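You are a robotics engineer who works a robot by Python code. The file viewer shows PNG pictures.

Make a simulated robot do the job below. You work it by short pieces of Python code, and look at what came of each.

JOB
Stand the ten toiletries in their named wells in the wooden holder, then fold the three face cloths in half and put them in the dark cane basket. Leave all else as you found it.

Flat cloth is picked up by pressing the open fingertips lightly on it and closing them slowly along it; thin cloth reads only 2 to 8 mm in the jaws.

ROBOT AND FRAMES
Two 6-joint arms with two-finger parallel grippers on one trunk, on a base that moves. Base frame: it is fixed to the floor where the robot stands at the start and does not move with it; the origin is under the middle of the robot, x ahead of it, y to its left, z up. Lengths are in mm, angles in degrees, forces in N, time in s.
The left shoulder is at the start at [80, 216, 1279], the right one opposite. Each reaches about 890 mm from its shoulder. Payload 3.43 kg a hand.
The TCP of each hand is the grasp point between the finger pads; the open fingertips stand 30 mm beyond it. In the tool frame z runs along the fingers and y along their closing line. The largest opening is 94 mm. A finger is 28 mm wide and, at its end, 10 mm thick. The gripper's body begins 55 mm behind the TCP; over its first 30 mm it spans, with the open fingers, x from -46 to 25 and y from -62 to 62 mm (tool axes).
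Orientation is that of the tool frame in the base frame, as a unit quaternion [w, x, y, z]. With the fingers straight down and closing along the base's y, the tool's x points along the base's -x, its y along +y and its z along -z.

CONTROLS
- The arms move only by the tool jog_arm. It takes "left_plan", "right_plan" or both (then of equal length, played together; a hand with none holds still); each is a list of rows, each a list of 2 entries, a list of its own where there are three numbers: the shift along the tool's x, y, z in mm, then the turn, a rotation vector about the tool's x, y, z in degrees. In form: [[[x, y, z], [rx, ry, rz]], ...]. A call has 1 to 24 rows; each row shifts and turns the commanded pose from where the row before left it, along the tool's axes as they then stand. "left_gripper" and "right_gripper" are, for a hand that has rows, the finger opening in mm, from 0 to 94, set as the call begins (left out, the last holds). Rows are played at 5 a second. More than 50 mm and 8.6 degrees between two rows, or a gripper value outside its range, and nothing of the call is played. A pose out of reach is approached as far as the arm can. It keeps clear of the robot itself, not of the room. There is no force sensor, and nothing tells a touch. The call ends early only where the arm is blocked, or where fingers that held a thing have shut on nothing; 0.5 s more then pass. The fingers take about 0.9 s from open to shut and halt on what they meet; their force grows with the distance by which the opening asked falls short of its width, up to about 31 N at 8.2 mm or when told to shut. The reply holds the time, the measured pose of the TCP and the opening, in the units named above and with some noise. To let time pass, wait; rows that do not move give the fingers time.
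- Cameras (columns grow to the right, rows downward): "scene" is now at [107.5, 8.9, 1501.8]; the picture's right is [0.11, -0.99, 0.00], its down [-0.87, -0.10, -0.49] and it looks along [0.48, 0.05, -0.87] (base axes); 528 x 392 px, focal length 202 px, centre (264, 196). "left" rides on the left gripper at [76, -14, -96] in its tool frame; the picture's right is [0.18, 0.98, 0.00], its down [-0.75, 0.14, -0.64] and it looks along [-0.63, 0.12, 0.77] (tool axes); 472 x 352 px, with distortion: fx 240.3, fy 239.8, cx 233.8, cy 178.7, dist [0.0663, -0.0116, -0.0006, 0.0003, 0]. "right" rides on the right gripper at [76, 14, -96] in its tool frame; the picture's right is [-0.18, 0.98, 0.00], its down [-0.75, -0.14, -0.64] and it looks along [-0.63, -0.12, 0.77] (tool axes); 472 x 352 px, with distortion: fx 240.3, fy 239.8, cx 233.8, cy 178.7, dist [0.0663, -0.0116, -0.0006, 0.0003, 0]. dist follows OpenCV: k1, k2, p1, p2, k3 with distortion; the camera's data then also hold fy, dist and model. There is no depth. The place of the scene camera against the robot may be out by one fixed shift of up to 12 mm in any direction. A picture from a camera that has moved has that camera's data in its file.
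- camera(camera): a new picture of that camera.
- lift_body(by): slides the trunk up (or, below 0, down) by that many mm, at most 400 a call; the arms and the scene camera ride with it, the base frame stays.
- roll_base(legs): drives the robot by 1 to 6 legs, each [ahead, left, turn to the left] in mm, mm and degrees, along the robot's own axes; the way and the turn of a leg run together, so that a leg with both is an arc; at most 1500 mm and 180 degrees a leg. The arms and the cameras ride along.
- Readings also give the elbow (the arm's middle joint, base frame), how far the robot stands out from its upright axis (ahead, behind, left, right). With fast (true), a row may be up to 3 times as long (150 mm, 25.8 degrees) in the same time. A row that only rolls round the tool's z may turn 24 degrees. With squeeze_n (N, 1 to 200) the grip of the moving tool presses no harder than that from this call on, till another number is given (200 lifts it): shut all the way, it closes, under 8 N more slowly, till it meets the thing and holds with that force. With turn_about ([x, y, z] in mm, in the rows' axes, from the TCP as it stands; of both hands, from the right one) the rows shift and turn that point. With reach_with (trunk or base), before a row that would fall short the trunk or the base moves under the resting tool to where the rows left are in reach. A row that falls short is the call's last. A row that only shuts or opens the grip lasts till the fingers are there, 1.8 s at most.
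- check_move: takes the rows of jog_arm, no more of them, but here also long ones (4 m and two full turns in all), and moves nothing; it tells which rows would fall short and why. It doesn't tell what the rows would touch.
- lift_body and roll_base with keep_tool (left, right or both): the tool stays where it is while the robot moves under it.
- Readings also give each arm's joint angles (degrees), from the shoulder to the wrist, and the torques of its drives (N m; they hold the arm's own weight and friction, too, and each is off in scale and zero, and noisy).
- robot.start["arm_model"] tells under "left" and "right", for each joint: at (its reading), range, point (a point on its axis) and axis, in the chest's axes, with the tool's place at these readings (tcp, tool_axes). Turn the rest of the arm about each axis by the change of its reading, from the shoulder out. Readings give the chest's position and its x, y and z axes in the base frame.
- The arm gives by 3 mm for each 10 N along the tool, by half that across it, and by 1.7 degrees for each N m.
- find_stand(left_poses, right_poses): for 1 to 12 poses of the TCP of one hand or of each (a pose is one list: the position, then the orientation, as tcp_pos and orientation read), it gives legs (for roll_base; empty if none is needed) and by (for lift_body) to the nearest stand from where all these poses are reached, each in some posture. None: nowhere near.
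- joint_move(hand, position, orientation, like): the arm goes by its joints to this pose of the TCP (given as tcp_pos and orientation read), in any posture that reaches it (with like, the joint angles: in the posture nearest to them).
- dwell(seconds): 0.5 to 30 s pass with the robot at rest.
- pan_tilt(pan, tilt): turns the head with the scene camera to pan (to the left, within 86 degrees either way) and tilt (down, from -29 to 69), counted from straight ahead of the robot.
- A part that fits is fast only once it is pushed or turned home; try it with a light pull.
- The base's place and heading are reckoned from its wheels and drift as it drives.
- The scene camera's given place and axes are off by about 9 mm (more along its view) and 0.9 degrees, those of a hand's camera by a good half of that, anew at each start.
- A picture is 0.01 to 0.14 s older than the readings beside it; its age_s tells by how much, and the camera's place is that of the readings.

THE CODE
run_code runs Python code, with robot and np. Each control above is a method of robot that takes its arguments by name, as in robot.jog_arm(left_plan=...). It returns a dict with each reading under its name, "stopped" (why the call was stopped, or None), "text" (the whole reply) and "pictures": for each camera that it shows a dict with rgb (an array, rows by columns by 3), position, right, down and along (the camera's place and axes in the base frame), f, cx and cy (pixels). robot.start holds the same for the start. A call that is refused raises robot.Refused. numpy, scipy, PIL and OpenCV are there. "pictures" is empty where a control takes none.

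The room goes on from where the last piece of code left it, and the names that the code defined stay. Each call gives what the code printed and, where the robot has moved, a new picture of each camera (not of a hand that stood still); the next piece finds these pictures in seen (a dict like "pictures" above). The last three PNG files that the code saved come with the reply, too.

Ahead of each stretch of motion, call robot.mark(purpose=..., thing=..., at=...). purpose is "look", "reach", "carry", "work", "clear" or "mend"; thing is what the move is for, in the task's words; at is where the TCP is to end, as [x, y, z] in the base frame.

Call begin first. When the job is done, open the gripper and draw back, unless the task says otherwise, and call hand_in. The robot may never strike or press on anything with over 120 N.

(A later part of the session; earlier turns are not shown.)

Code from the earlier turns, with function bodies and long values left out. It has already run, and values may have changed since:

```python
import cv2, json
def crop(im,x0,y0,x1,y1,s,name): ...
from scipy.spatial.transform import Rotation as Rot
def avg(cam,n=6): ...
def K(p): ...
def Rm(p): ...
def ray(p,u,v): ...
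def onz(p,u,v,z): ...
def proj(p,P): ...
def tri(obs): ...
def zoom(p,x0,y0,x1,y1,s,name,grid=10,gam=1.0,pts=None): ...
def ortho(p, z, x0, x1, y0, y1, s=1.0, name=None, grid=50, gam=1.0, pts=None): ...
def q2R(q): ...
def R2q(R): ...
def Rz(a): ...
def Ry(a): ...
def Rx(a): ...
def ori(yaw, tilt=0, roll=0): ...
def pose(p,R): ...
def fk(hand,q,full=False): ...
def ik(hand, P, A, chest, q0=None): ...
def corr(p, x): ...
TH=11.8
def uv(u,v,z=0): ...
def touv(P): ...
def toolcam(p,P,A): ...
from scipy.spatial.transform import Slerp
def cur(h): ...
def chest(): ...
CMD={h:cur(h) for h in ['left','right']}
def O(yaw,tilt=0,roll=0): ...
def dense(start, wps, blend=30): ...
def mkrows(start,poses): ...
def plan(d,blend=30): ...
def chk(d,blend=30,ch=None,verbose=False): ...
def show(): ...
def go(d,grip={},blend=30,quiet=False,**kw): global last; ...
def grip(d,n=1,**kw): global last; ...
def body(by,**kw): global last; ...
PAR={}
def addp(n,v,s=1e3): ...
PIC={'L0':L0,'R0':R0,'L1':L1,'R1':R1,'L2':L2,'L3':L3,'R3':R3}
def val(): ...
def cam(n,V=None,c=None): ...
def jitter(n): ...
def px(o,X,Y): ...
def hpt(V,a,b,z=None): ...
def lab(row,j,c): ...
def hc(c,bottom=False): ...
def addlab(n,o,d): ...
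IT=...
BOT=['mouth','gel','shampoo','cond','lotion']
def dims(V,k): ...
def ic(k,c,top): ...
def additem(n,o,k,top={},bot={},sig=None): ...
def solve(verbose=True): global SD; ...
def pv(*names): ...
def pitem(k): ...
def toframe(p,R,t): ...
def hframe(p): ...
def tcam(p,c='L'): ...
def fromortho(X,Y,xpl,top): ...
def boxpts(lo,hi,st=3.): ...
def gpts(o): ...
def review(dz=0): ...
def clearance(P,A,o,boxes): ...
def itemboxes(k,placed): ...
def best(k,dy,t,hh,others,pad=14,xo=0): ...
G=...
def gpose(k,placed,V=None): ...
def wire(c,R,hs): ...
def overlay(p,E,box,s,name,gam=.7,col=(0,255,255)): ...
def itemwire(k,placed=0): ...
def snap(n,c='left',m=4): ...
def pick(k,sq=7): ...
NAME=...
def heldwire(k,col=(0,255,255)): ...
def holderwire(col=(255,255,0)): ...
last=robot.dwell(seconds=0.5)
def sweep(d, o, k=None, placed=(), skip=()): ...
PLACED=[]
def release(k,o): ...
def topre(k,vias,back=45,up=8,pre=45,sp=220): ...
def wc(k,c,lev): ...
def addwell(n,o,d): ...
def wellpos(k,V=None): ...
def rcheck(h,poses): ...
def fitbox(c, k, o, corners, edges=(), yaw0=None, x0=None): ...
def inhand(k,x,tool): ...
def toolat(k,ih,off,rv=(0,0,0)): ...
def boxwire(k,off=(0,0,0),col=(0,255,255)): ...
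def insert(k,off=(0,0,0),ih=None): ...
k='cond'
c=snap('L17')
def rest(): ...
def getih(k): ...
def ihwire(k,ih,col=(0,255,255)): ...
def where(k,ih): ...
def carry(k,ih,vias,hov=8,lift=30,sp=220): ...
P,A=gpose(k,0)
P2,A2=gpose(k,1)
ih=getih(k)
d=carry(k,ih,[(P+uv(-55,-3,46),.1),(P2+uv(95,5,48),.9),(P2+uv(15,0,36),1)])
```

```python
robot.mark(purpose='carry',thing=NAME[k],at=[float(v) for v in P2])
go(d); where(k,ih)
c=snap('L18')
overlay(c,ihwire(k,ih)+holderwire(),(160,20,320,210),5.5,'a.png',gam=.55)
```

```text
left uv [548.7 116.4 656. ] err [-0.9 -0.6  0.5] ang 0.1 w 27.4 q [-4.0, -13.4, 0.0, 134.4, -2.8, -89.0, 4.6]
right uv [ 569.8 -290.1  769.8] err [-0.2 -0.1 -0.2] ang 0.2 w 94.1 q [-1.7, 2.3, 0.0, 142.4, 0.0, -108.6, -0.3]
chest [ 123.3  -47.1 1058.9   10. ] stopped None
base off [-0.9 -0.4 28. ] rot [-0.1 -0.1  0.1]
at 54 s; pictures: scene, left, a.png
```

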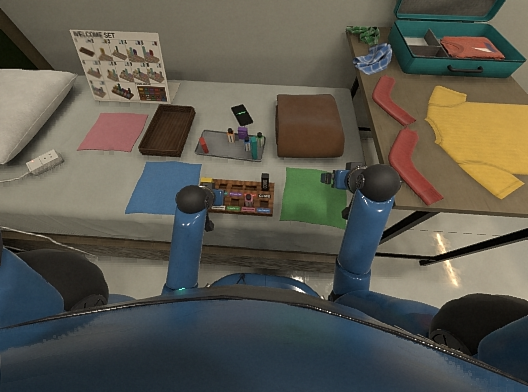

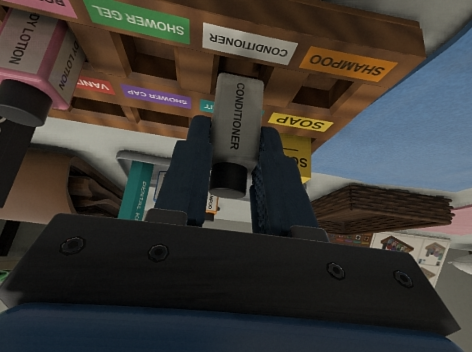

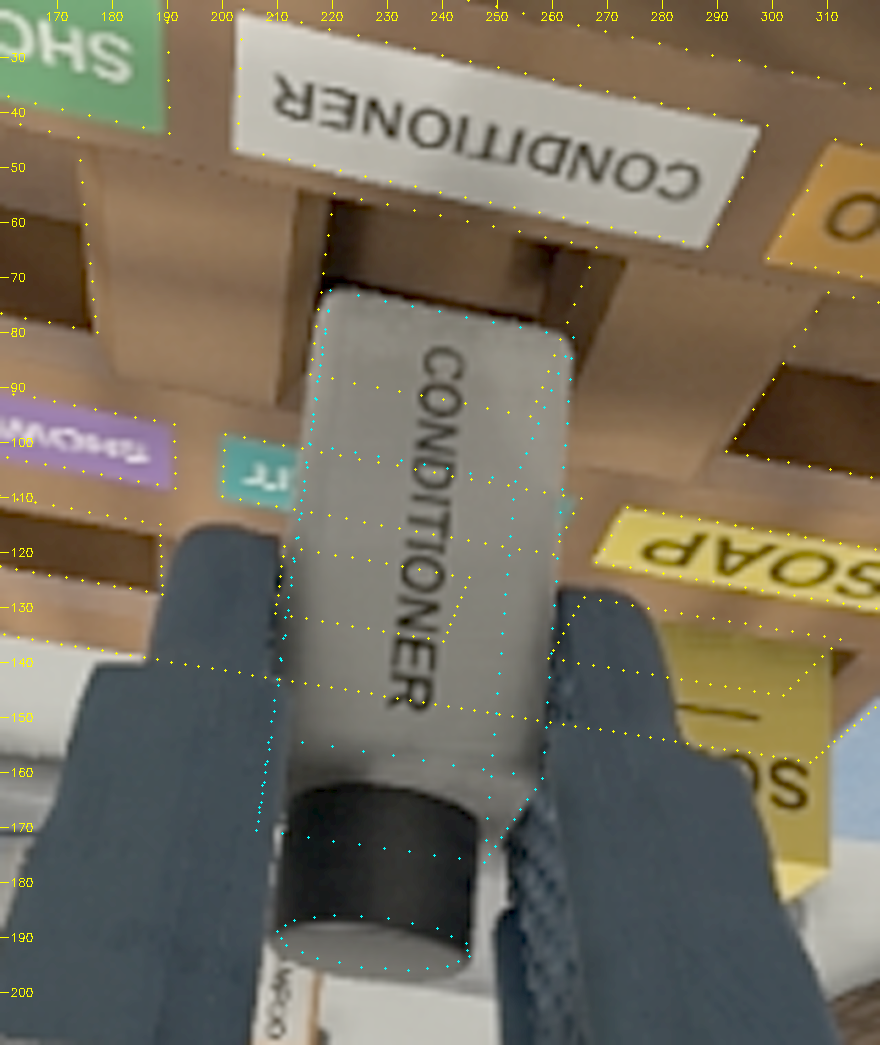

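```python
insert(k,(.8,.2,.3),ih); where(k,ih)
c=snap('L19',m=2)
overlay(c,ihwire(k,ih)+holderwire(),(160,20,320,210),4,'a.png',gam=.55)
def same(a,b,box=(215,120,255,200)):
    g=lambda n: cv2.cvtColor(PIC[n]['rgb'][box[1]:box[3],box[0]:box[2]],cv2.COLOR_RGB2GRAY).astype(np.float32)
    A_=g(a)[8:-8,4:-4];B_=g(b); m=cv2.matchTemplate(B_,A_,cv2.TM_CCOEFF_NORMED); _,s,_,l=cv2.minMaxLoc(m); print('in-hand shift',l[0]-4,l[1]-8,round(s,2)); return abs(l[0]-4)<=1 and abs(l[1]-8)<=2
ok=same('L18','L19') and abs(cur('left')[0][2]-CMD['left'][0][2])<2.2
k='shampoo'; G[k][2]=36; P2,A2=gpose(k,0)
d=topre(k,[(uv(640,116,698),.5),(uv(800,119,690),1)],back=25,up=25)
chk(d); sweep(d,36,None,PLACED+['cond'])
print(clearance(P2,A2,36,[b for m in IT if m!=k for b in itemboxes(m,m in PLACED+['cond'])]))
if ok:
    release('cond',36)
    robot.mark(purpose='reach',thing=NAME[k],at=[float(v) for v in P2])
    go(d)
    c=snap('L20')
    overlay(c,itemwire('shampoo')+itemwire('cap')+itemwire('mouth')+itemwire('gel'),(0,0,300,200),4.2,'b.png',gam=.6)
```

```text
left uv [549.9 117.1 628.4] err [-0.6  0.1  0.1] ang 0.1 w 27.4 q [-3.7, -15.0, 0.0, 130.4, -2.7, -83.5, 4.6]
right uv [ 569.8 -290.1  769.8] err [-0.2 -0.1 -0.2] ang 0.2 w 94.1 q [-1.7, 2.2, 0.0, 142.4, 0.0, -108.6, -0.3]
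chest [ 123.2  -47.2 1058.9   10. ] stopped None
base off [0.1 0.3 0.4] rot [-0.1  0.1  0. ]
in-hand shift 0 0 0.92
left 11 rows maxerr 0.0 min [ -4.  -14.7   0.   65.2  -2.8 -98.7   3.2] max [ -0.7  39.2   0.  136.6  -1.6 -76.4   4.5] end [ -0.7  39.2   0.   65.2  -1.6 -76.4   3.4]
hand {'cond': 4.4, 'shampoo': 13.5, 'cap': 29.0} load {}
{'cap': 3.2, 'mouth': 33.2}
{'left': 36.4} None
left uv [866.7 118.9 664.4] err [-1.1  0.6  0.7] ang 0.4 w 36.4 q [-0.8, 39.0, 0.0, 65.7, -1.9, -76.8, 3.7]
right uv [ 569.8 -290.   769.8] err [-0.2  0.  -0.2] ang 0.2 w 94.1 q [-1.7, 2.2, 0.0, 142.4, 0.0, -108.6, -0.3]
chest [ 123.2  -47.1 1058.9   10. ] stopped None
at 59 s; pictures: scene, left, a.png, b.png
```

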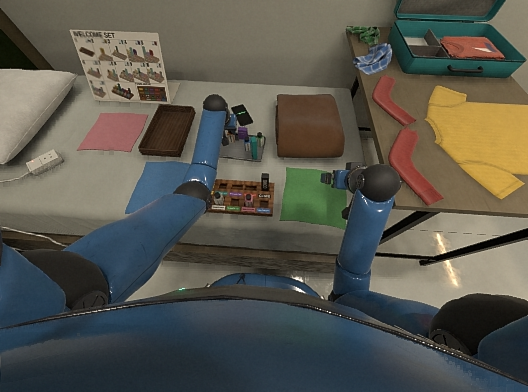

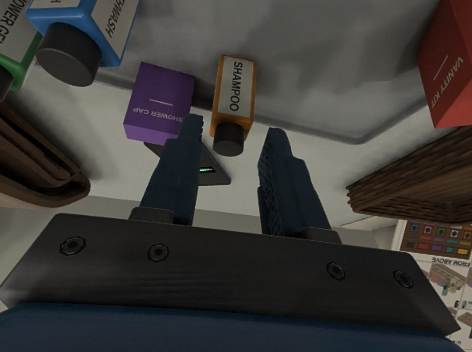

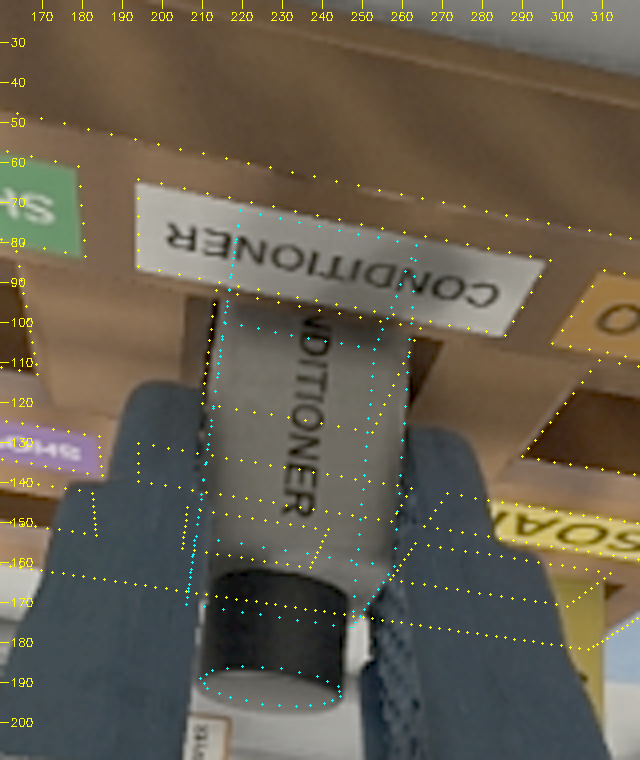

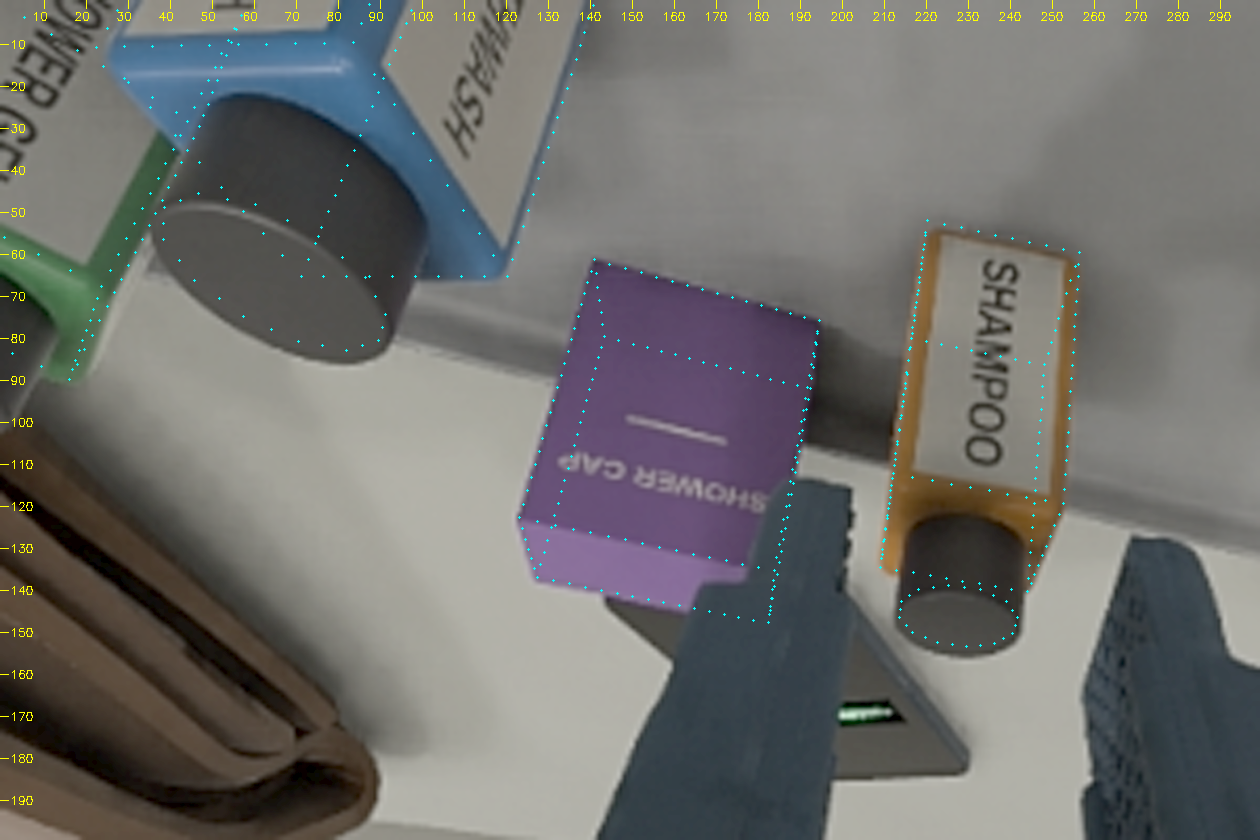

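```python
PAR['shampoo_u'][0]+=.6
P,A=gpose(k,0);P2,A2=gpose(k,1)
pick(k,8); ih=getih(k); print(ih[0])
d=carry(k,ih,[(P+uv(-60,8,55),.2),(P2+uv(110,-3,76),.9),(P2+uv(18,0,72),1)])
d['left'][-2]=d['left'][-2][:3]+(22,)
chk(d); sweep(d,27,k,PLACED)
if 26<last['left_gripper_width']<29:
    robot.mark(purpose='carry',thing=NAME[k],at=[float(v) for v in P2])
    go(d); where(k,ih)
    c=snap('L21')
    overlay(c,ihwire(k,ih)+holderwire(),(160,20,320,210),5.5,'a.png',gam=.55)
```

```text
{'left': 27.7} None
[-8.6 -0.  60.7]
left 12 rows maxerr 0.0 min [  -0.6   -9.4    0.    52.1   -1.7 -103.4   -6.5] max [  8.9  43.5   0.  133.4   3.5 -67.7   3.6] end [  8.9  -9.4   0.  131.9   3.5 -94.7  -6.5]
hand {'cap': 7.8, 'cond': 20.4, 'mouth': 37.6} load {'soap': 16.7, 'cap': 17.9, 'cond': 30.4}
left uv [555.6 173.5 653.3] err [-1.1 -0.4 -0.5] ang 0.2 w 27.7 q [8.8, -9.6, 0.0, 132.0, 3.4, -94.7, -6.2]
right uv [ 569.8 -290.1  769.9] err [-0.2 -0.1 -0.1] ang 0.2 w 94.1 q [-1.7, 2.3, 0.0, 142.4, 0.0, -108.7, -0.3]
chest [ 123.2  -47.2 1058.9   10. ] stopped None
base off [-1.2 -0.3 27. ] rot [-0.1  0.1  0.2]
at 64 s; pictures: scene, left, a.png
```

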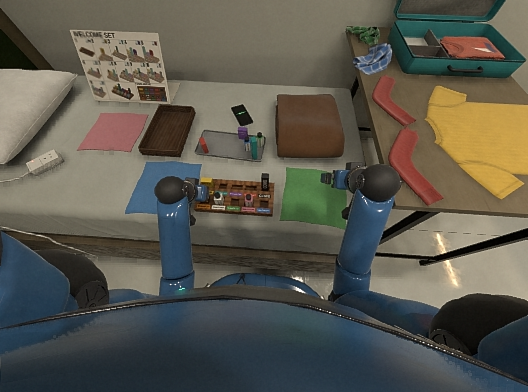

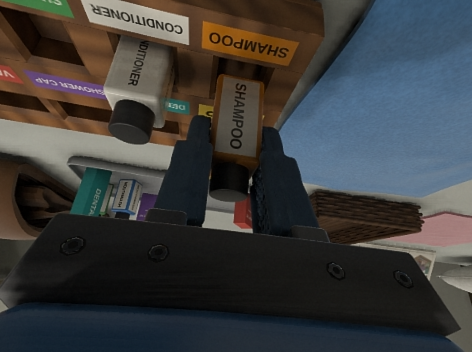

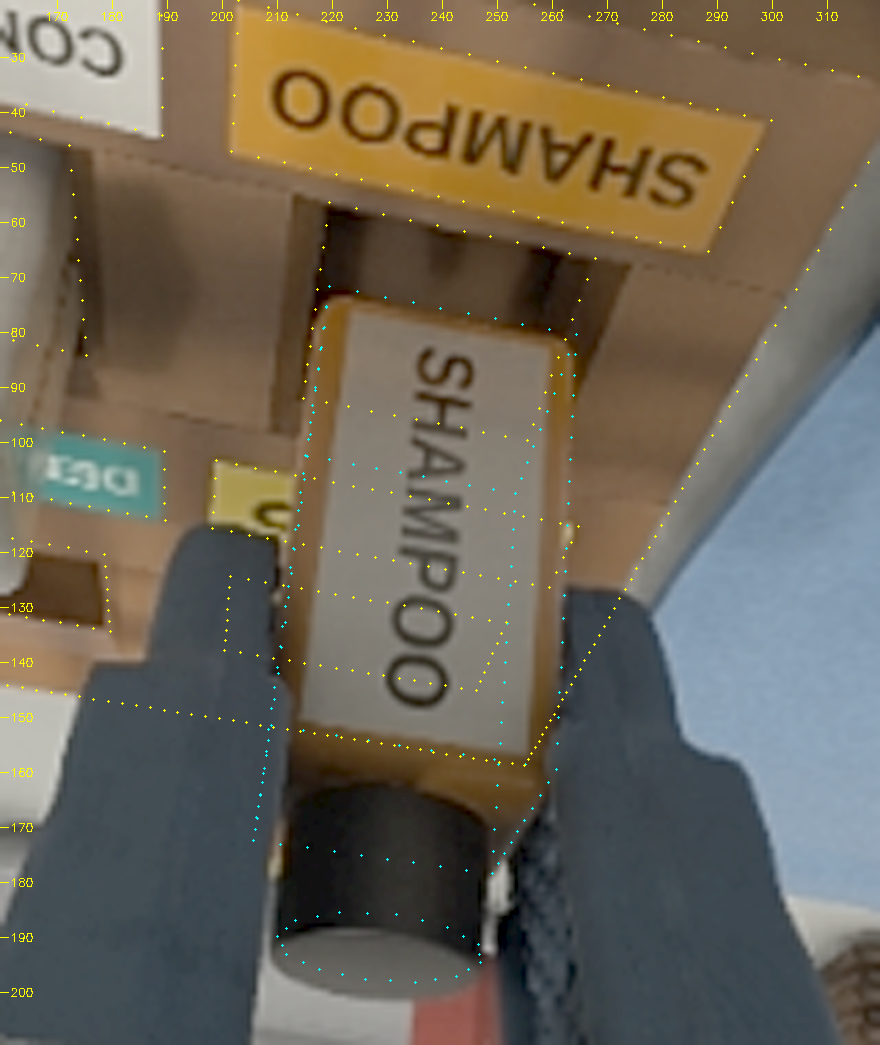

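```python
insert(k,(.4,.2,-.2),ih); where(k,ih)
c=snap('L22',m=2)
overlay(c,ihwire(k,ih)+holderwire(),(160,20,320,210),4,'a.png',gam=.55)
ok=same('L21','L22') and abs(cur('left')[0][2]-CMD['left'][0][2])<2.2
k='cap'; P2,A2=gpose(k,0)
print(clearance(P2,A2,58,[b for m in IT if m!=k for b in itemboxes(m,m in PLACED+['shampoo'])]))
d=topre(k,[(uv(640,165,698),.3),(uv(800,100,700),1)],back=25,up=25)
chk(d); sweep(d,54,None,PLACED+['shampoo'])
```

```text
left uv [556.4 173.6 626. ] err [-0.7 -0.5 -0.1] ang 0.2 w 27.7 q [8.8, -11.3, 0.0, 128.3, 3.4, -89.2, -6.5]
right uv [ 569.8 -290.   769.8] err [-0.2  0.  -0.2] ang 0.2 w 94.1 q [-1.7, 2.2, 0.0, 142.4, 0.0, -108.6, -0.3]
chest [ 123.2  -47.2 1058.9   10. ] stopped None
base off [-0.5 -0.2 -0.3] rot [-0.1  0.1  0.2]
in-hand shift 0 0 0.94
{'dental': 22.7, 'mouth': 23.5}
left 12 rows maxerr 0.0 min [  -4.7  -10.9    0.    58.3   -1.4 -101.1   -6.8] max [  9.1  42.8   0.  134.3   3.6 -71.1   2.8] end [ -4.7  42.8   0.   58.3  -1.4 -71.1   2.8]
hand {'cond': 5.3, 'mouth': 11.1, 'shampoo': 13.4} load {}
at 65 s; pictures: scene, left, a.png
```

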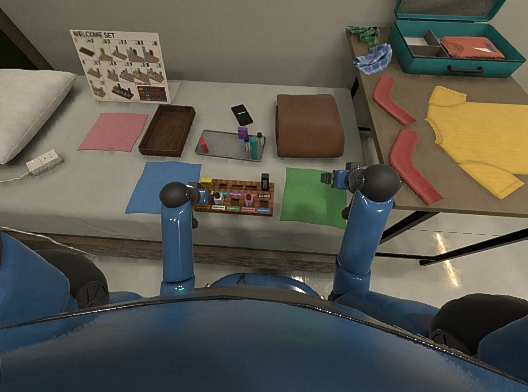

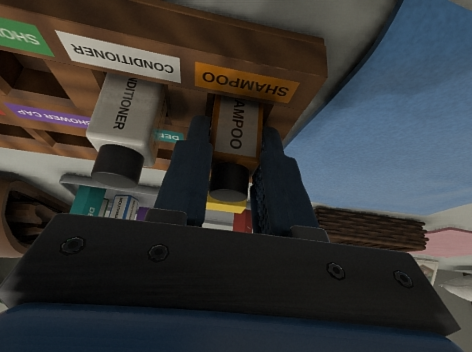

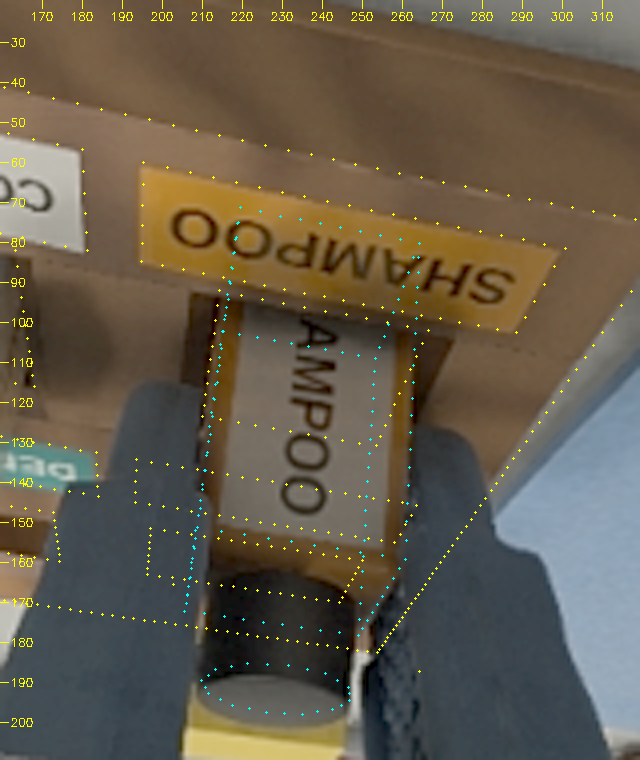

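```python
release('shampoo',38)
robot.mark(purpose='reach',thing=NAME[k],at=[float(v) for v in P2])
d=topre(k,[(uv(640,165,700),.3),(uv(810,100,708),1)],back=25,up=25)
sweep(d,55,None,PLACED)
go(d,{'left':55})
c=snap('L23')
overlay(c,itemwire('cap')+itemwire('gel'),(40,0,340,200),4.2,'b.png',gam=.6)
```

```text
{'left': 37.8} None
hand {'cond': 5.0, 'shampoo': 13.9, 'mouth': 13.9} load {}
left uv [887.7  68.4 666.4] err [-0.3 -0.2  0.8] ang 0.4 w 54.6 q [-4.8, 42.8, 0.0, 58.6, -1.9, -71.5, 3.1]
right uv [ 569.9 -290.1  769.7] err [-0.1 -0.1 -0.3] ang 0.2 w 94.1 q [-1.7, 2.2, 0.0, 142.4, 0.0, -108.6, -0.3]
chest [ 123.4  -47.2 1058.9   10. ] stopped None
at 69 s; pictures: scene, left, b.png
```

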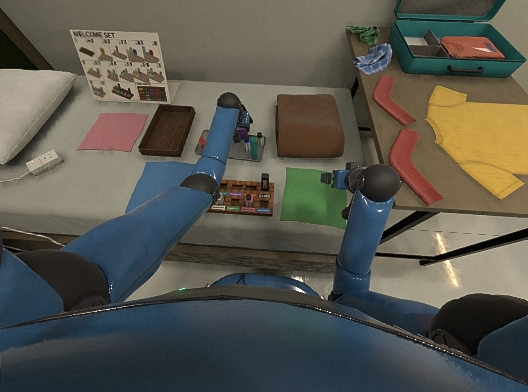

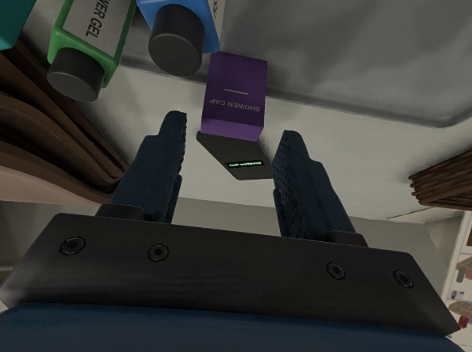

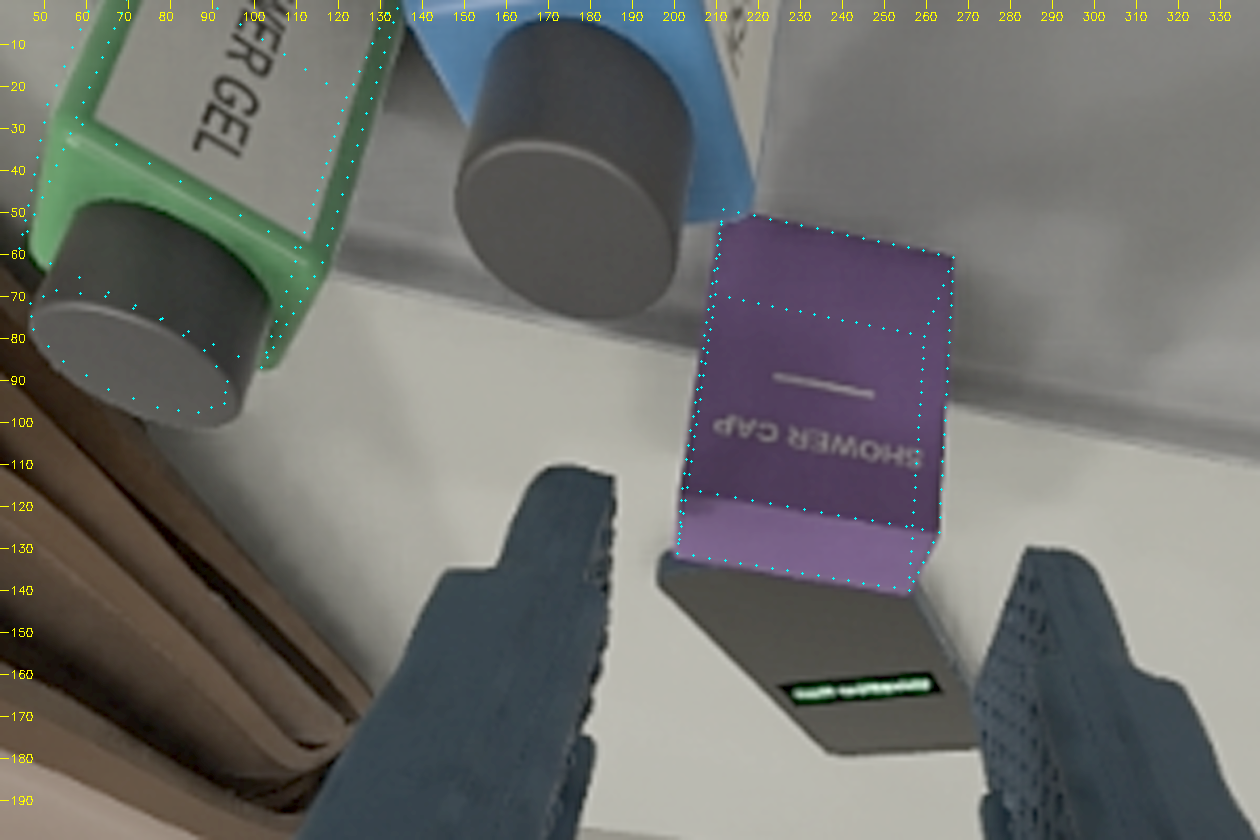

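```python
P,A=gpose(k,0);P2,A2=gpose(k,1)
pick(k,7); ih=getih(k); print(ih[0])
d=carry(k,ih,[(P+uv(-35,32,42),.2),(P+uv(-130,34,42),.6),(P2+uv(20,2,35),1)],lift=26)
chk(d); sweep(d,42,k,PLACED)
if 40<last['left_gripper_width']<47:
    robot.mark(purpose='carry',thing=NAME[k],at=[float(v) for v in P2])
    go(d); where(k,ih)
    c=snap('L24')
    overlay(c,ihwire(k,ih)+holderwire(),(160,20,320,210),5.5,'a.png',gam=.55)
    zoom(c,180,30,300,210,6,'b.png',gam=.55)
```

```text
{'left': 41.2} None
[-9.  -0.1 63.4]
left 9 rows maxerr 0.0 min [-12.6   1.2   0.   42.5  -7.1 -93.2   1.1] max [ -2.2  48.6   0.  120.7  -0.6 -61.2  11.6] end [-12.6   1.2   0.  120.7  -7.1 -92.8  11.6]
hand {'mouth': 19.9, 'dental': 24.1, 'gel': 33.4} load {'mouth': 21.1, 'cond': 50.0, 'lotion': 50.2}
left uv [622.6  59.1 656.5] err [-0.7  0.1  0. ] ang 0.3 w 41.2 q [-12.4, 1.0, 0.0, 121.0, -6.8, -92.6, 11.5]
right uv [ 569.9 -290.   769.8] err [-0.1  0.  -0.2] ang 0.2 w 94.1 q [-1.7, 2.3, 0.0, 142.4, 0.0, -108.6, -0.3]
chest [ 123.3  -47.1 1058.9   10. ] stopped None
base off [-0.5 -0.  27.5] rot [-0.2 -0.2 -0.1]
at 74 s; pictures: scene, left, a.png, b.png
```

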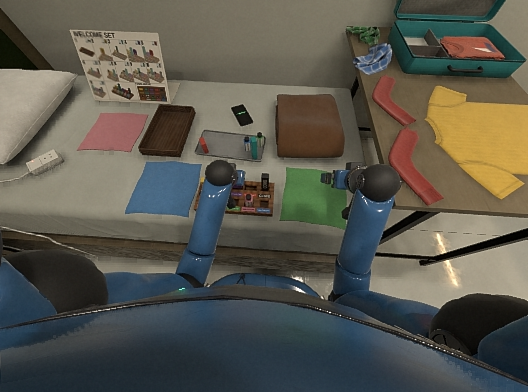

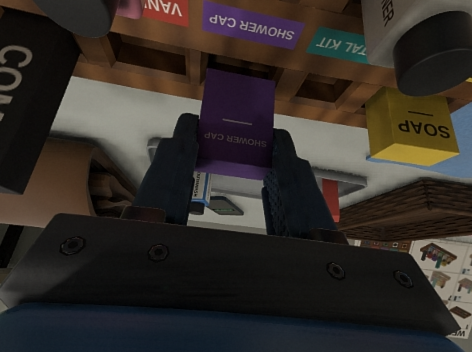

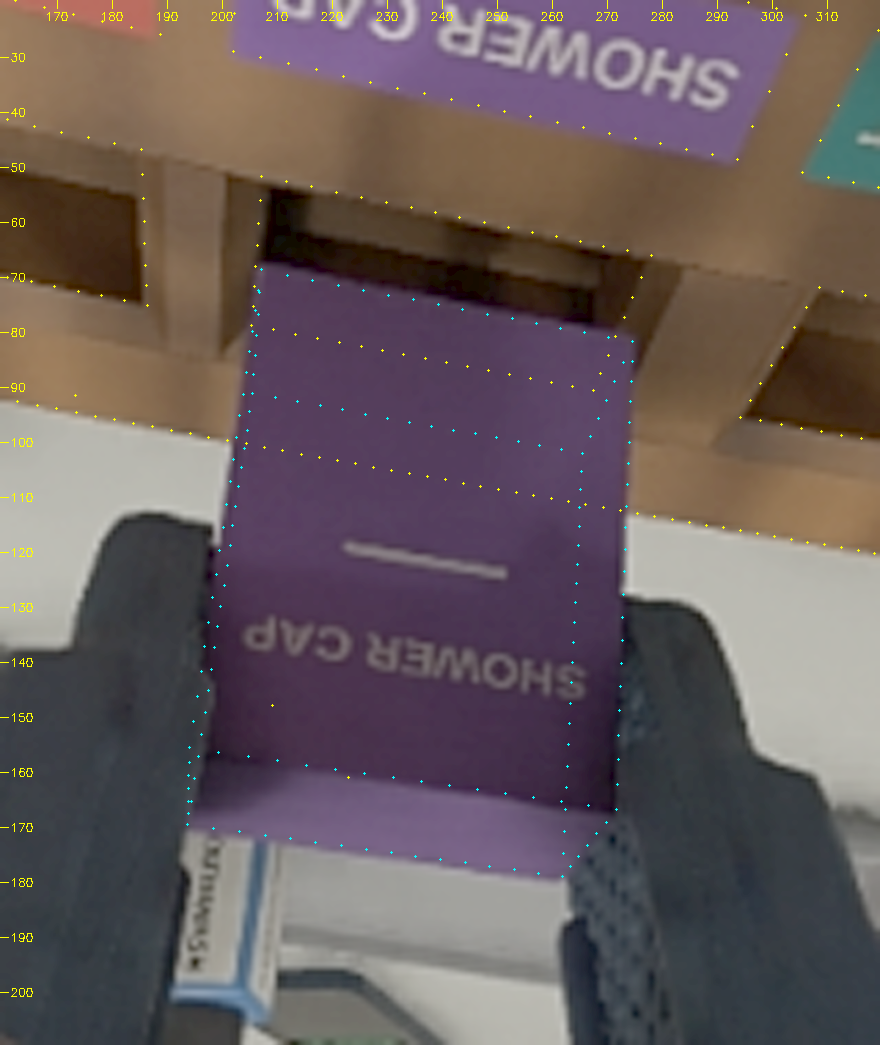

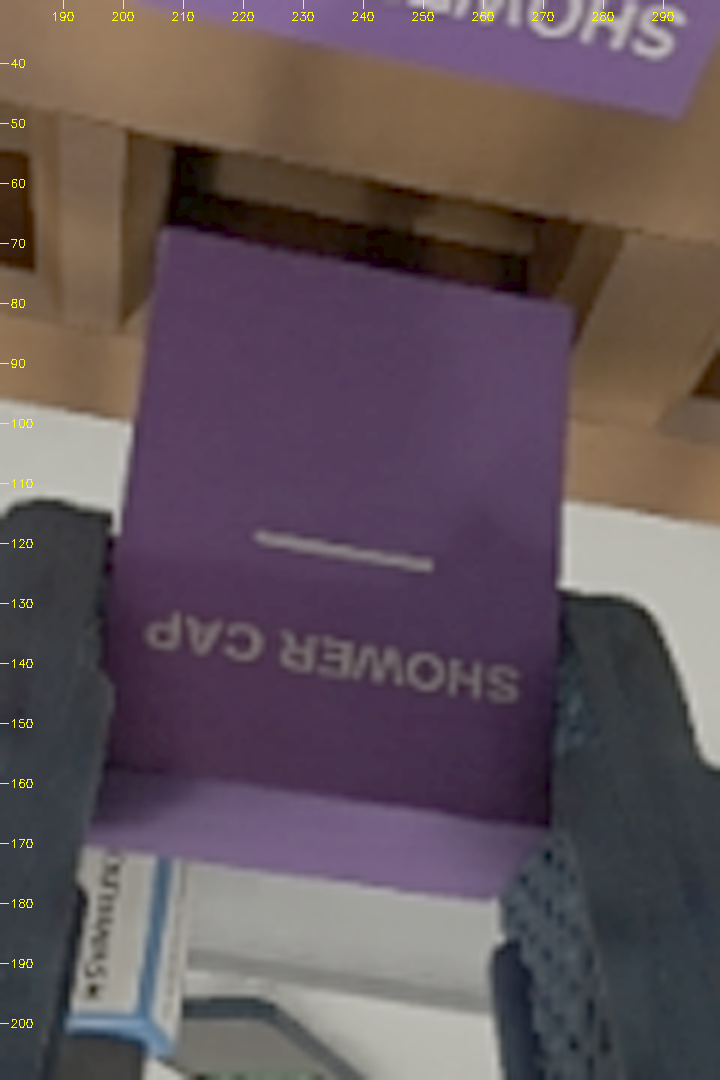

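```python
insert(k,(.6,-.1,.3),ih); where(k,ih)
c=snap('L25',m=2)
overlay(c,ihwire(k,ih)+holderwire(),(160,20,320,210),4,'a.png',gam=.55)
ok=same('L24','L25') and abs(cur('left')[0][2]-CMD['left'][0][2])<2.2
k='vanity'
for t in [10,15,20,24,30]:
    G[k]=[90,t,36,51 if t>20 else 50,18,0,-90]
    P,A=gpose(k,0);P2,A2=gpose(k,1); V=val()
    zc=(V['z0']+V['vanity_h']); s=np.array([P[0],P[1],zc])
    near=uv(V['vanity_u'],V['vanity_v'],zc)-Rz(TH+V['vanity_y']+90)@[20.7,0,0]
    print(t,'corner in tool',A.T@(near-P),ik('left',P,A,chest(),[0,45,0,50,0,-70,0])[0],ik('left',P2+[0,0,27],A2,chest(),[0,15,0,100,0,-100,0]),clearance(P2,A2,36,[b for m in IT if m!=k for b in itemboxes(m,m in PLACED+['cap'])]))
```

```text
left uv [623.7  59.  629.1] err [-0.1  0.1 -0.2] ang 0.3 w 41.2 q [-12.4, -0.5, 0.0, 117.4, -6.7, -87.6, 12.0]
right uv [ 569.8 -290.1  769.9] err [-0.2 -0.1 -0.1] ang 0.2 w 94.1 q [-1.7, 2.2, 0.0, 142.4, 0.0, -108.6, -0.3]
chest [ 123.2  -47.2 1058.9   10. ] stopped None
base off [ 0.7 -0.2  0.1] rot [-0.2 -0.2 -0.1]
in-hand shift 0 0 0.97
10 corner in tool [19.2 -0.   7.7] [  8.6  45.9   0.   50.7  -3.7 -87.3  21.7] (array([ -11.2,   17.9,    0. ,  102.5,   11.2, -115. ,  -72. ]), np.float64(12.304224751794871)) {'cap': 22.3, 'comb': 23.6}
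15 corner in tool [18.2  0.   6.1] [  7.9  41.7   0.   57.7  -5.7 -85.6  22.2] (array([  -8.9,   17.7,    0. ,  102.6,   16.7, -115. ,  -71.9]), np.float64(7.140681789028739)) {'cap': 20.6, 'lotion': 24.9}
20 corner in tool [17.1  0.   4.6] [  7.2  38.1   0.   63.4  -7.8 -83.   22.9] (array([  -6.5,   17.6,    0. ,  102.3,   22.1, -115. ,  -71.9]), np.float64(1.6025301136653718)) {'cap': 19.2, 'lotion': 24.4}
24 corner in tool [16.6 -0.   4.3] [  6.6  35.4   0.   67.3  -9.6 -80.7  23.5] (array([  -4.6,   17.3,    0. ,  102.1,   26.4, -114.3,  -72. ]), np.float64(2.5118612455307032e-12)) {'cap': 18.3, 'lotion': 24.4}
30 corner in tool [15.   0.   2.6] [  5.7  31.6   0.   71.9 -12.4 -76.1  24.7] (array([  -1.9,   16.4,    0. ,  101.3,   32.6, -112.2,  -72.7]), np.float64(2.9509156163670536e-13)) {'cap': 16.4, 'lotion': 23.9}
at 75 s; pictures: scene, left, a.png
```

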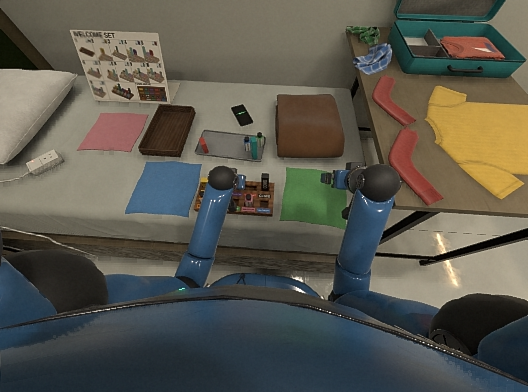

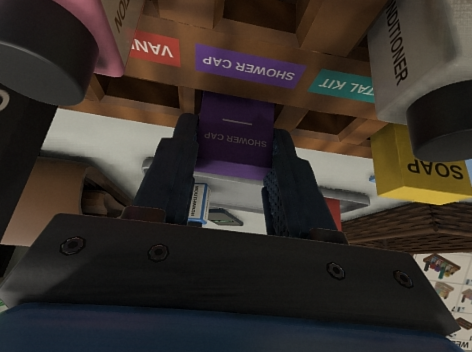

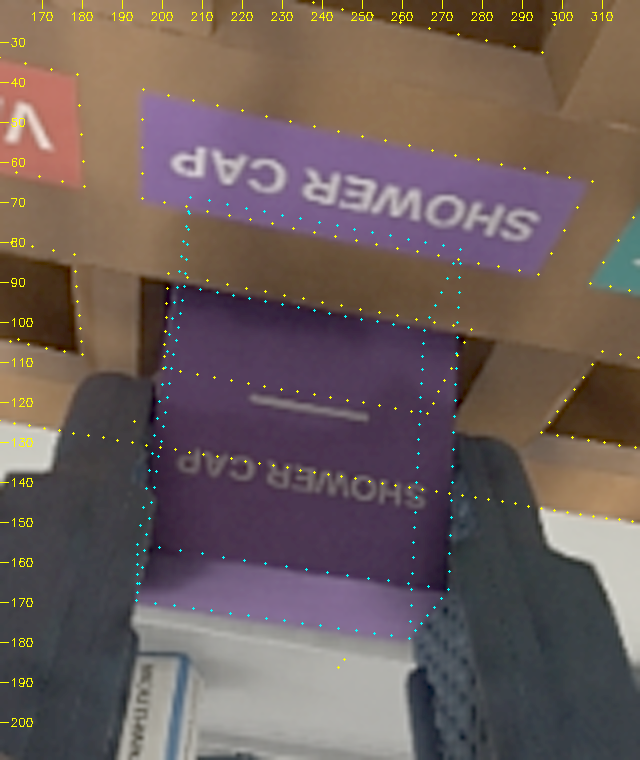

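```python
G[k]=[90,27,36,52.3,18,0,-90]
P2,A2=gpose(k,0)
d=topre(k,[(uv(690,120,690),.45)],back=22,up=22)
chk(d); sweep(d,52,None,PLACED+['cap'])
release('cap',52)
robot.mark(purpose='reach',thing=NAME[k],at=[float(v) for v in P2])
go(d)
c=snap('L26')
overlay(c,itemwire('vanity'),(140,0,340,200),4.5,'b.png',gam=.6)
```

```text
left 10 rows maxerr 0.0 min [-12.7  -0.1   0.   80.5 -11.1 -97.8  11.2] max [  5.3  31.6   0.  122.7  -7.  -87.4  23.2] end [  5.3  31.6   0.   80.5 -11.1 -87.4  23.2]
hand {'cap': 5.4, 'vanity': 25.9, 'lotion': 29.2} load {}
{'left': 52.1} None
left uv [807.5 218.8 672.3] err [-0.4  0.3 -0.1] ang 0.1 w 52.1 q [5.3, 31.6, 0.0, 80.6, -11.2, -87.5, 23.2]
right uv [ 569.8 -290.1  769.8] err [-0.2 -0.1 -0.2] ang 0.2 w 94.1 q [-1.7, 2.2, 0.0, 142.4, 0.0, -108.6, -0.3]
chest [ 123.3  -47.2 1058.9   10. ] stopped None
at 78 s; pictures: scene, left, b.png
```

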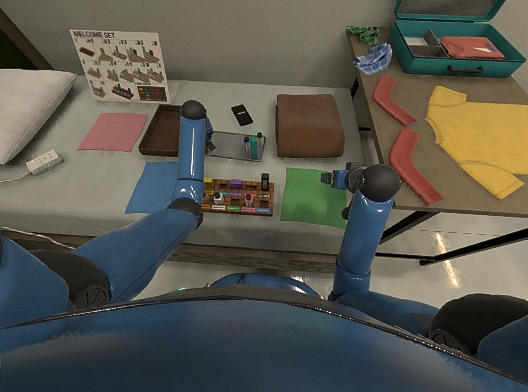

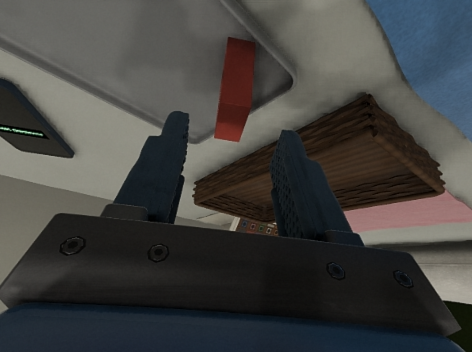

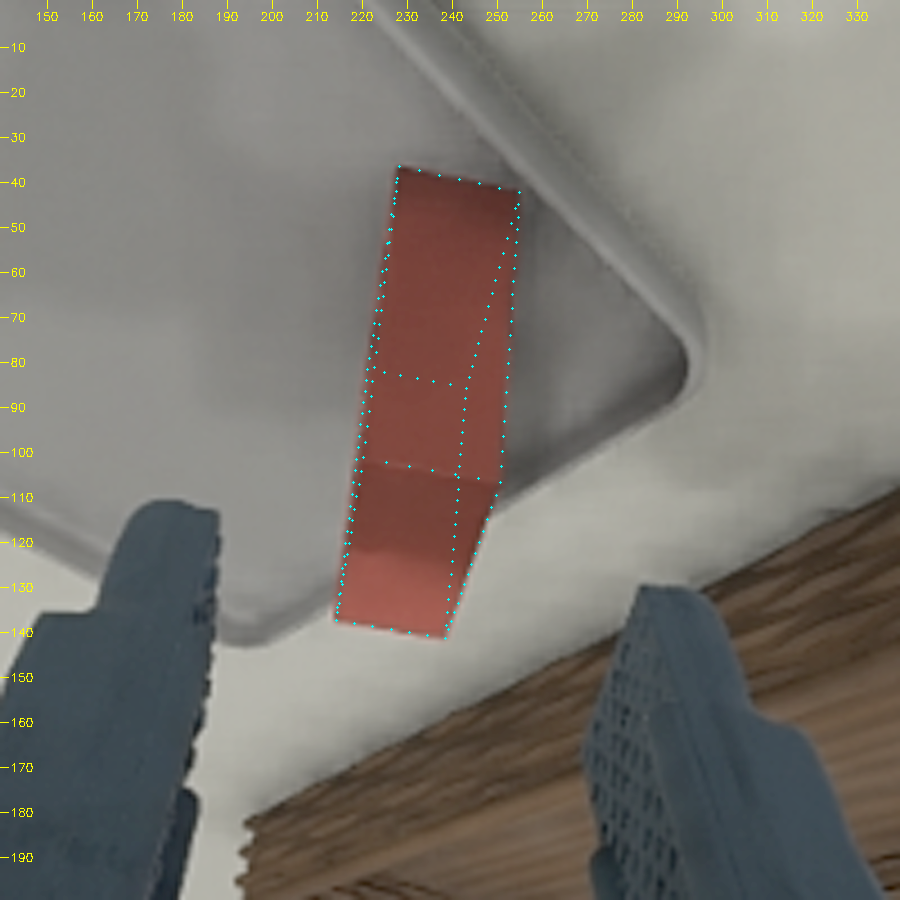

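```python
P,A=gpose(k,0);P2,A2=gpose(k,1)
pick(k,7); ih=getih(k); print(ih[0])
Pc,Ac=CMD['left']; H,AH=toolat(k,ih,(0,0,27))
d={'left':[(Pc+[0,0,28],Ac,100,20),(uv(765,170,664),O(-8,27),200,40),(uv(715,70,664),O(-50,27),200,40),(uv(680,16,663),O(-80,27),200,25),(H,AH,100)]}
chk(d); sweep(d,21,k,PLACED)
```

```text
{'left': 19.6} None
[-0.1  8.5 68.8]
left 19 rows maxerr 0.0 min [  -3.3   16.8    0.    71.5  -10.9 -113.4  -72.3] max [  6.5  33.7   0.  102.1  29.5 -80.5  23.7] end [  -3.3   16.8    0.   102.1   29.5 -113.4  -72.3]
hand {'comb': 26.0, 'cap': 27.5, 'lotion': 35.7} load {'cap': 13.8, 'comb': 23.2, 'lotion': 45.0}
at 82 s; pictures: scene, left
```

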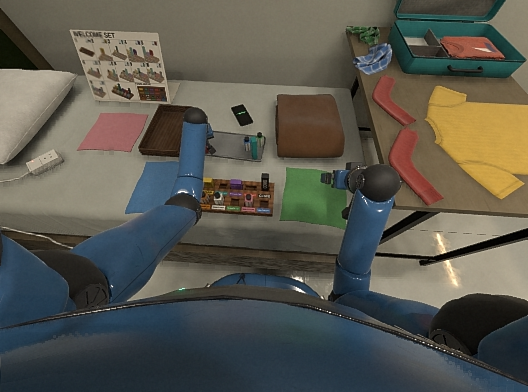

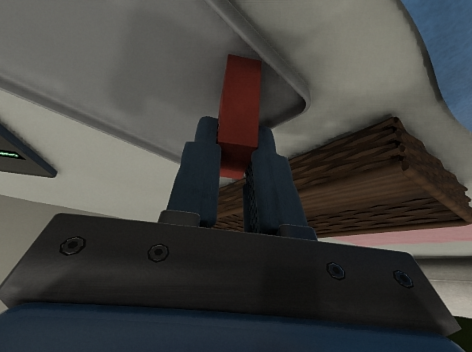

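```python
robot.mark(purpose='carry',thing=NAME[k],at=[float(v) for v in P2])
go(d); where(k,ih)
c=snap('L27')
overlay(c,ihwire(k,ih)+holderwire(),(140,10,340,210),5,'a.png',gam=.55)
zoom(c,180,30,300,210,6,'b.png',gam=.55)
```

```text
left uv [631.   10.5 661.4] err [-0.8 -0.   0. ] ang 0.3 w 19.3 q [-3.3, 16.6, 0.0, 102.5, 29.4, -113.4, -72.1]
right uv [ 569.8 -290.1  769.8] err [-0.2 -0.1 -0.2] ang 0.2 w 94.1 q [-1.7, 2.3, 0.0, 142.4, 0.0, -108.6, -0.3]
chest [ 123.2  -47.2 1058.9   10. ] stopped None
base off [-0.6  0.2 27. ] rot [ 0.  -0.1  0.2]
at 86 s; pictures: scene, left, a.png, b.png
```

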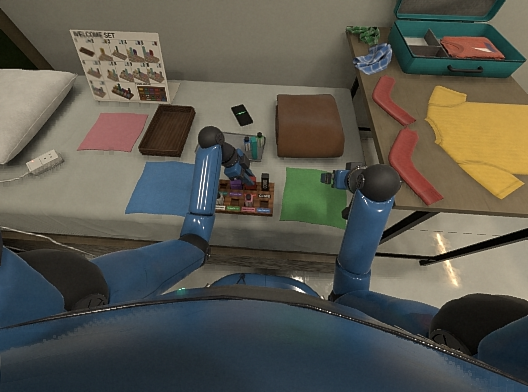

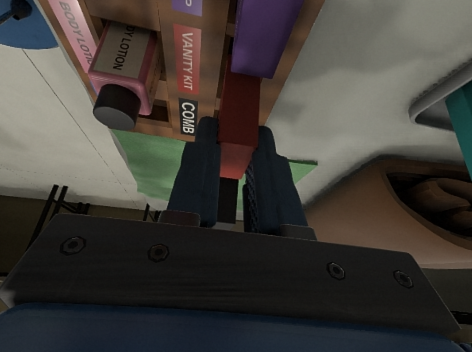

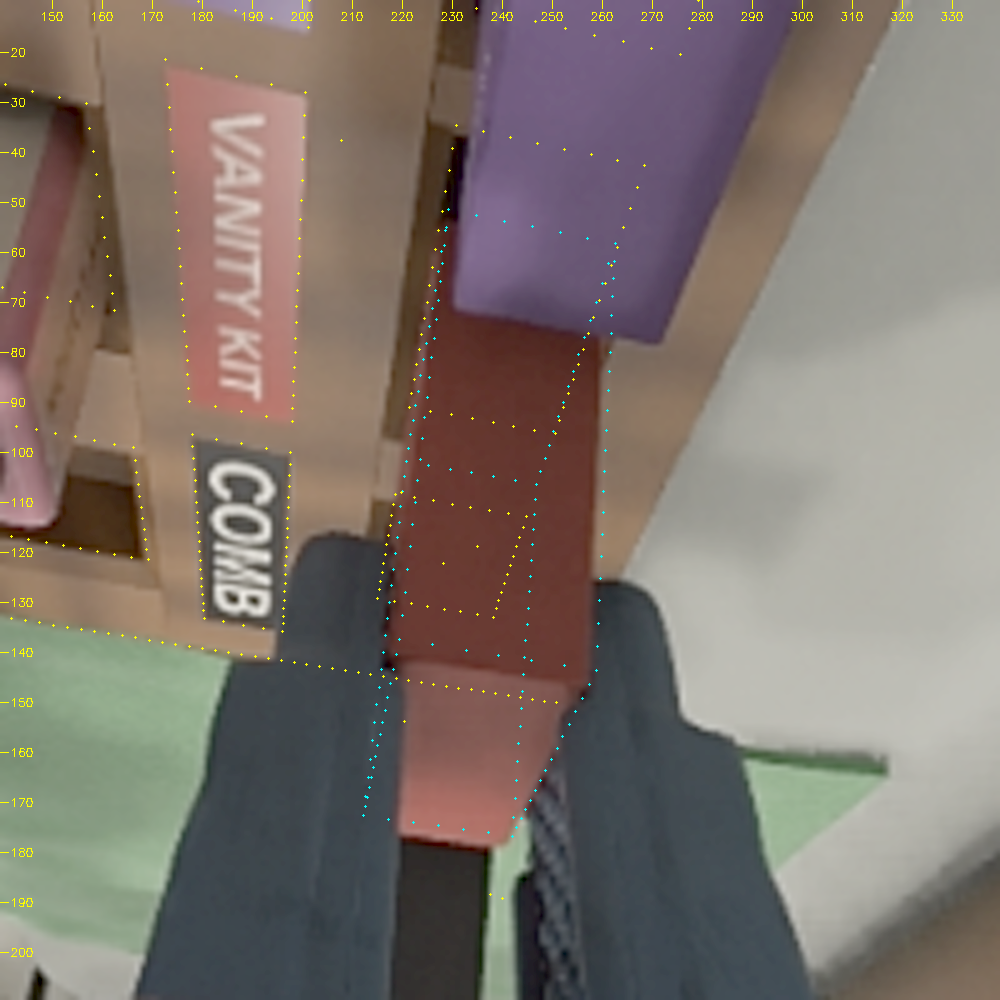

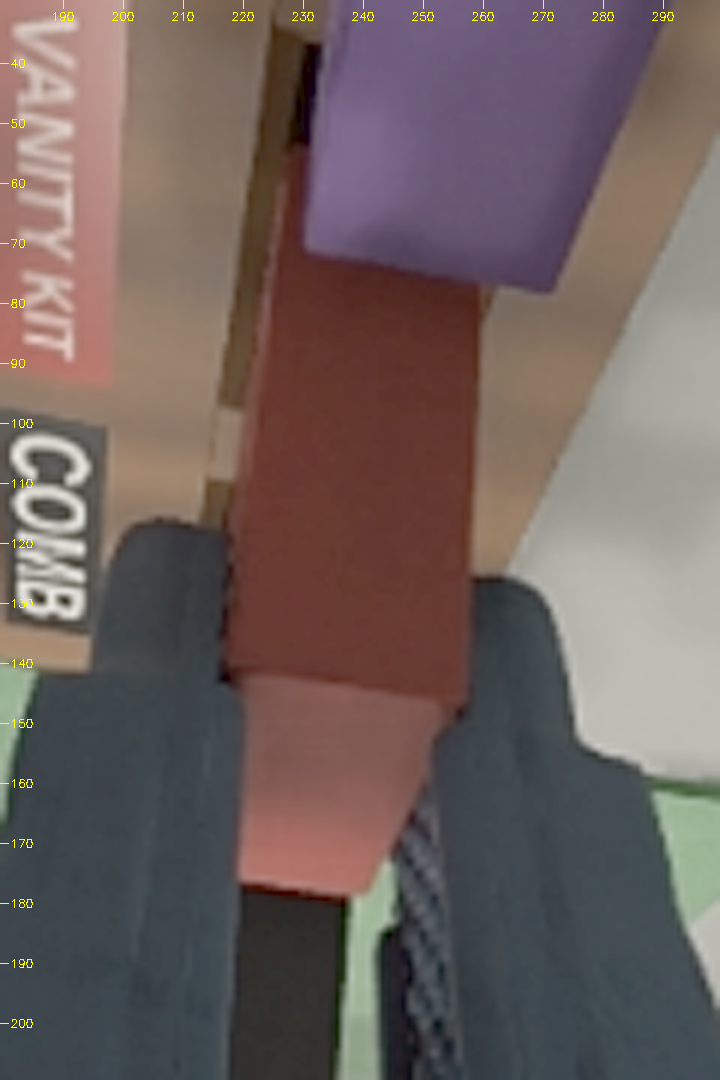

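```python
o=(140,10,5)
addlab('L27',o,{('b',3):dict(nl=(168,66),fl=(308,99),nr=(190,410),fr=(293,424)),('b',4):dict(nl=(195,439),fl=(290,455),nr=(205,621),fr=(281,635))})
addwell('L27',o,{'mouth':dict(ifr=(146,560))})
solve()
pv(*['L%d'%i for i in range(6)]);pv(*'hu hv hyaw hz hp z0 wb wf'.split()); print([round(float(PAR['L27'+k][0]),2) for k in 'xyzabc'])
x=fitbox(cam('L27'),'vanity',(180,30,6),{(-1,1,1):(226,669),(1,1,1):(466,702),(1,-1,1):(370,895),(-1,1,0):(291,147)},[((1,1),(483,290)),((-1,1),(243,520))],x0=np.array([0,0,27,0,0,0]))
where(k,ih)
```

```text
rms 0.46 bad [('R1', 'f2fl', array([-1.8,  0.6])), ('R1', 'b1fl', array([-2. ,  0.3])), ('R1', 'b0nr', array([ 1.9, -0.3])), ('L3', 'gel1nl', array([1.7, 0.8])), ('L3', 'cond0fl', array([0.5, 2.2])), ('L2', 'lotion1fr', array([-0.2,  1.7])), ('L7', 'wdentalifr', array([-1.7, -0.1])), ('L5', 'shampoo1nr', array([-1.5, -0.8])), ('L11', 'wshampooofr', array([-1.3,  1.1])), ('L11', 'wshampooonr', array([-1.2,  1.3])), ('L10', 'wshampoobnl', array([-0.4, -2.4])), ('L13', 'shampoo1nr', array([-1.7, -0.1])), ('L13', 'shampoo1nl', array([-2.4,  1.6])), ('L13', 'lotion1nr', array([-0.6, -1.5]))]
L0=0.20±0.23, L1=0.81±0.49, L2=1.23±0.43, L3=0.02±0.08, L4=0.28±0.08, L5=0.22±0.06
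hu=591.89±0.35, hv=59.14±0.26, hyaw=-0.52±0.09, hz=585.30±0.65, hp=57.09±0.10, z0=564.01±0.80, wb=40.42±0.23, wf=-27.54±0.23
[-0.13, -0.2, -0.13, 0.05, 0.01, -0.01]
pose [-1.2  0.3 28.1  0.4 -0.2  0.9] sd [0.3 0.6 0.5 0.4 0.3 0.5] res [ 0.2 -0.2 -0.4  0.2  0.1  0.1 -0.3 -0.1 -0.2 -0.3]
bottom corners [array([-10.6, -20.6,  27.9]), array([-11.2,  20.8,  28.2]), array([  8.8, -20.3,  28. ]), array([ 8.1, 21.1, 28.3])]
base off [-0.6  0.3 26.9] rot [ 0.  -0.1  0.2]
at 86 s; pictures: none, as the robot has not moved
```

```python
x[3:]*=.5
ih=inhand(k,x,PIC['L27']['tool'])
insert(k,(.55,-.1,.4),ih); where(k,ih)
c=snap('L28',m=2)
overlay(c,ihwire(k,ih)+holderwire(),(160,20,320,210),4,'a.png',gam=.55)
ok=same('L27','L28') and abs(cur('left')[0][2]-CMD['left'][0][2])<2.2
k='dental'; P2,A2=gpose(k,0); P,A=CMD['left']
near=uv(val()['dental_u'],val()['dental_v'],val()['z0']+val()['dental_h'])-Rz(TH+val()['dental_y'])@[13.6,0,0]; print(A2.T@(near-P2))
d={'left':[(P+uv(3,10,28),A,100,12),(uv(700,30,695),O(-78,25),180,30),(P2-45*A2[:,2],A2,150)]}
chk(d); sweep(d,44,None,PLACED+['vanity'])
```

```text
left uv [632.8  10.2 633.8] err [-0.2 -0.2  0.1] ang 0.5 w 19.3 q [-3.3, 15.4, 0.0, 98.9, 28.5, -109.2, -74.5]
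right uv [ 569.7 -290.   769.9] err [-0.3 -0.1 -0.1] ang 0.2 w 94.1 q [-1.7, 2.3, 0.0, 142.4, 0.0, -108.7, -0.3]
chest [ 123.1  -47.2 1058.9   10. ] stopped None
base off [0.5 0.  0.5] rot [ 0.2 -0.1  0.5]
in-hand shift -1 0 0.86
[9.3 0.  3.6]
left 7 rows maxerr 0.0 min [  -2.8   16.3    0.    72.7   20.1 -113.6  -74.5] max [  -1.5   41.8    0.   100.5   29.4 -103.3  -56.4] end [  -2.8   41.8    0.    72.7   20.1 -103.3  -56.4]
hand {'vanity': 8.2, 'dental': 15.4, 'cap': 18.7} load {}
at 88 s; pictures: scene, left, a.png
```

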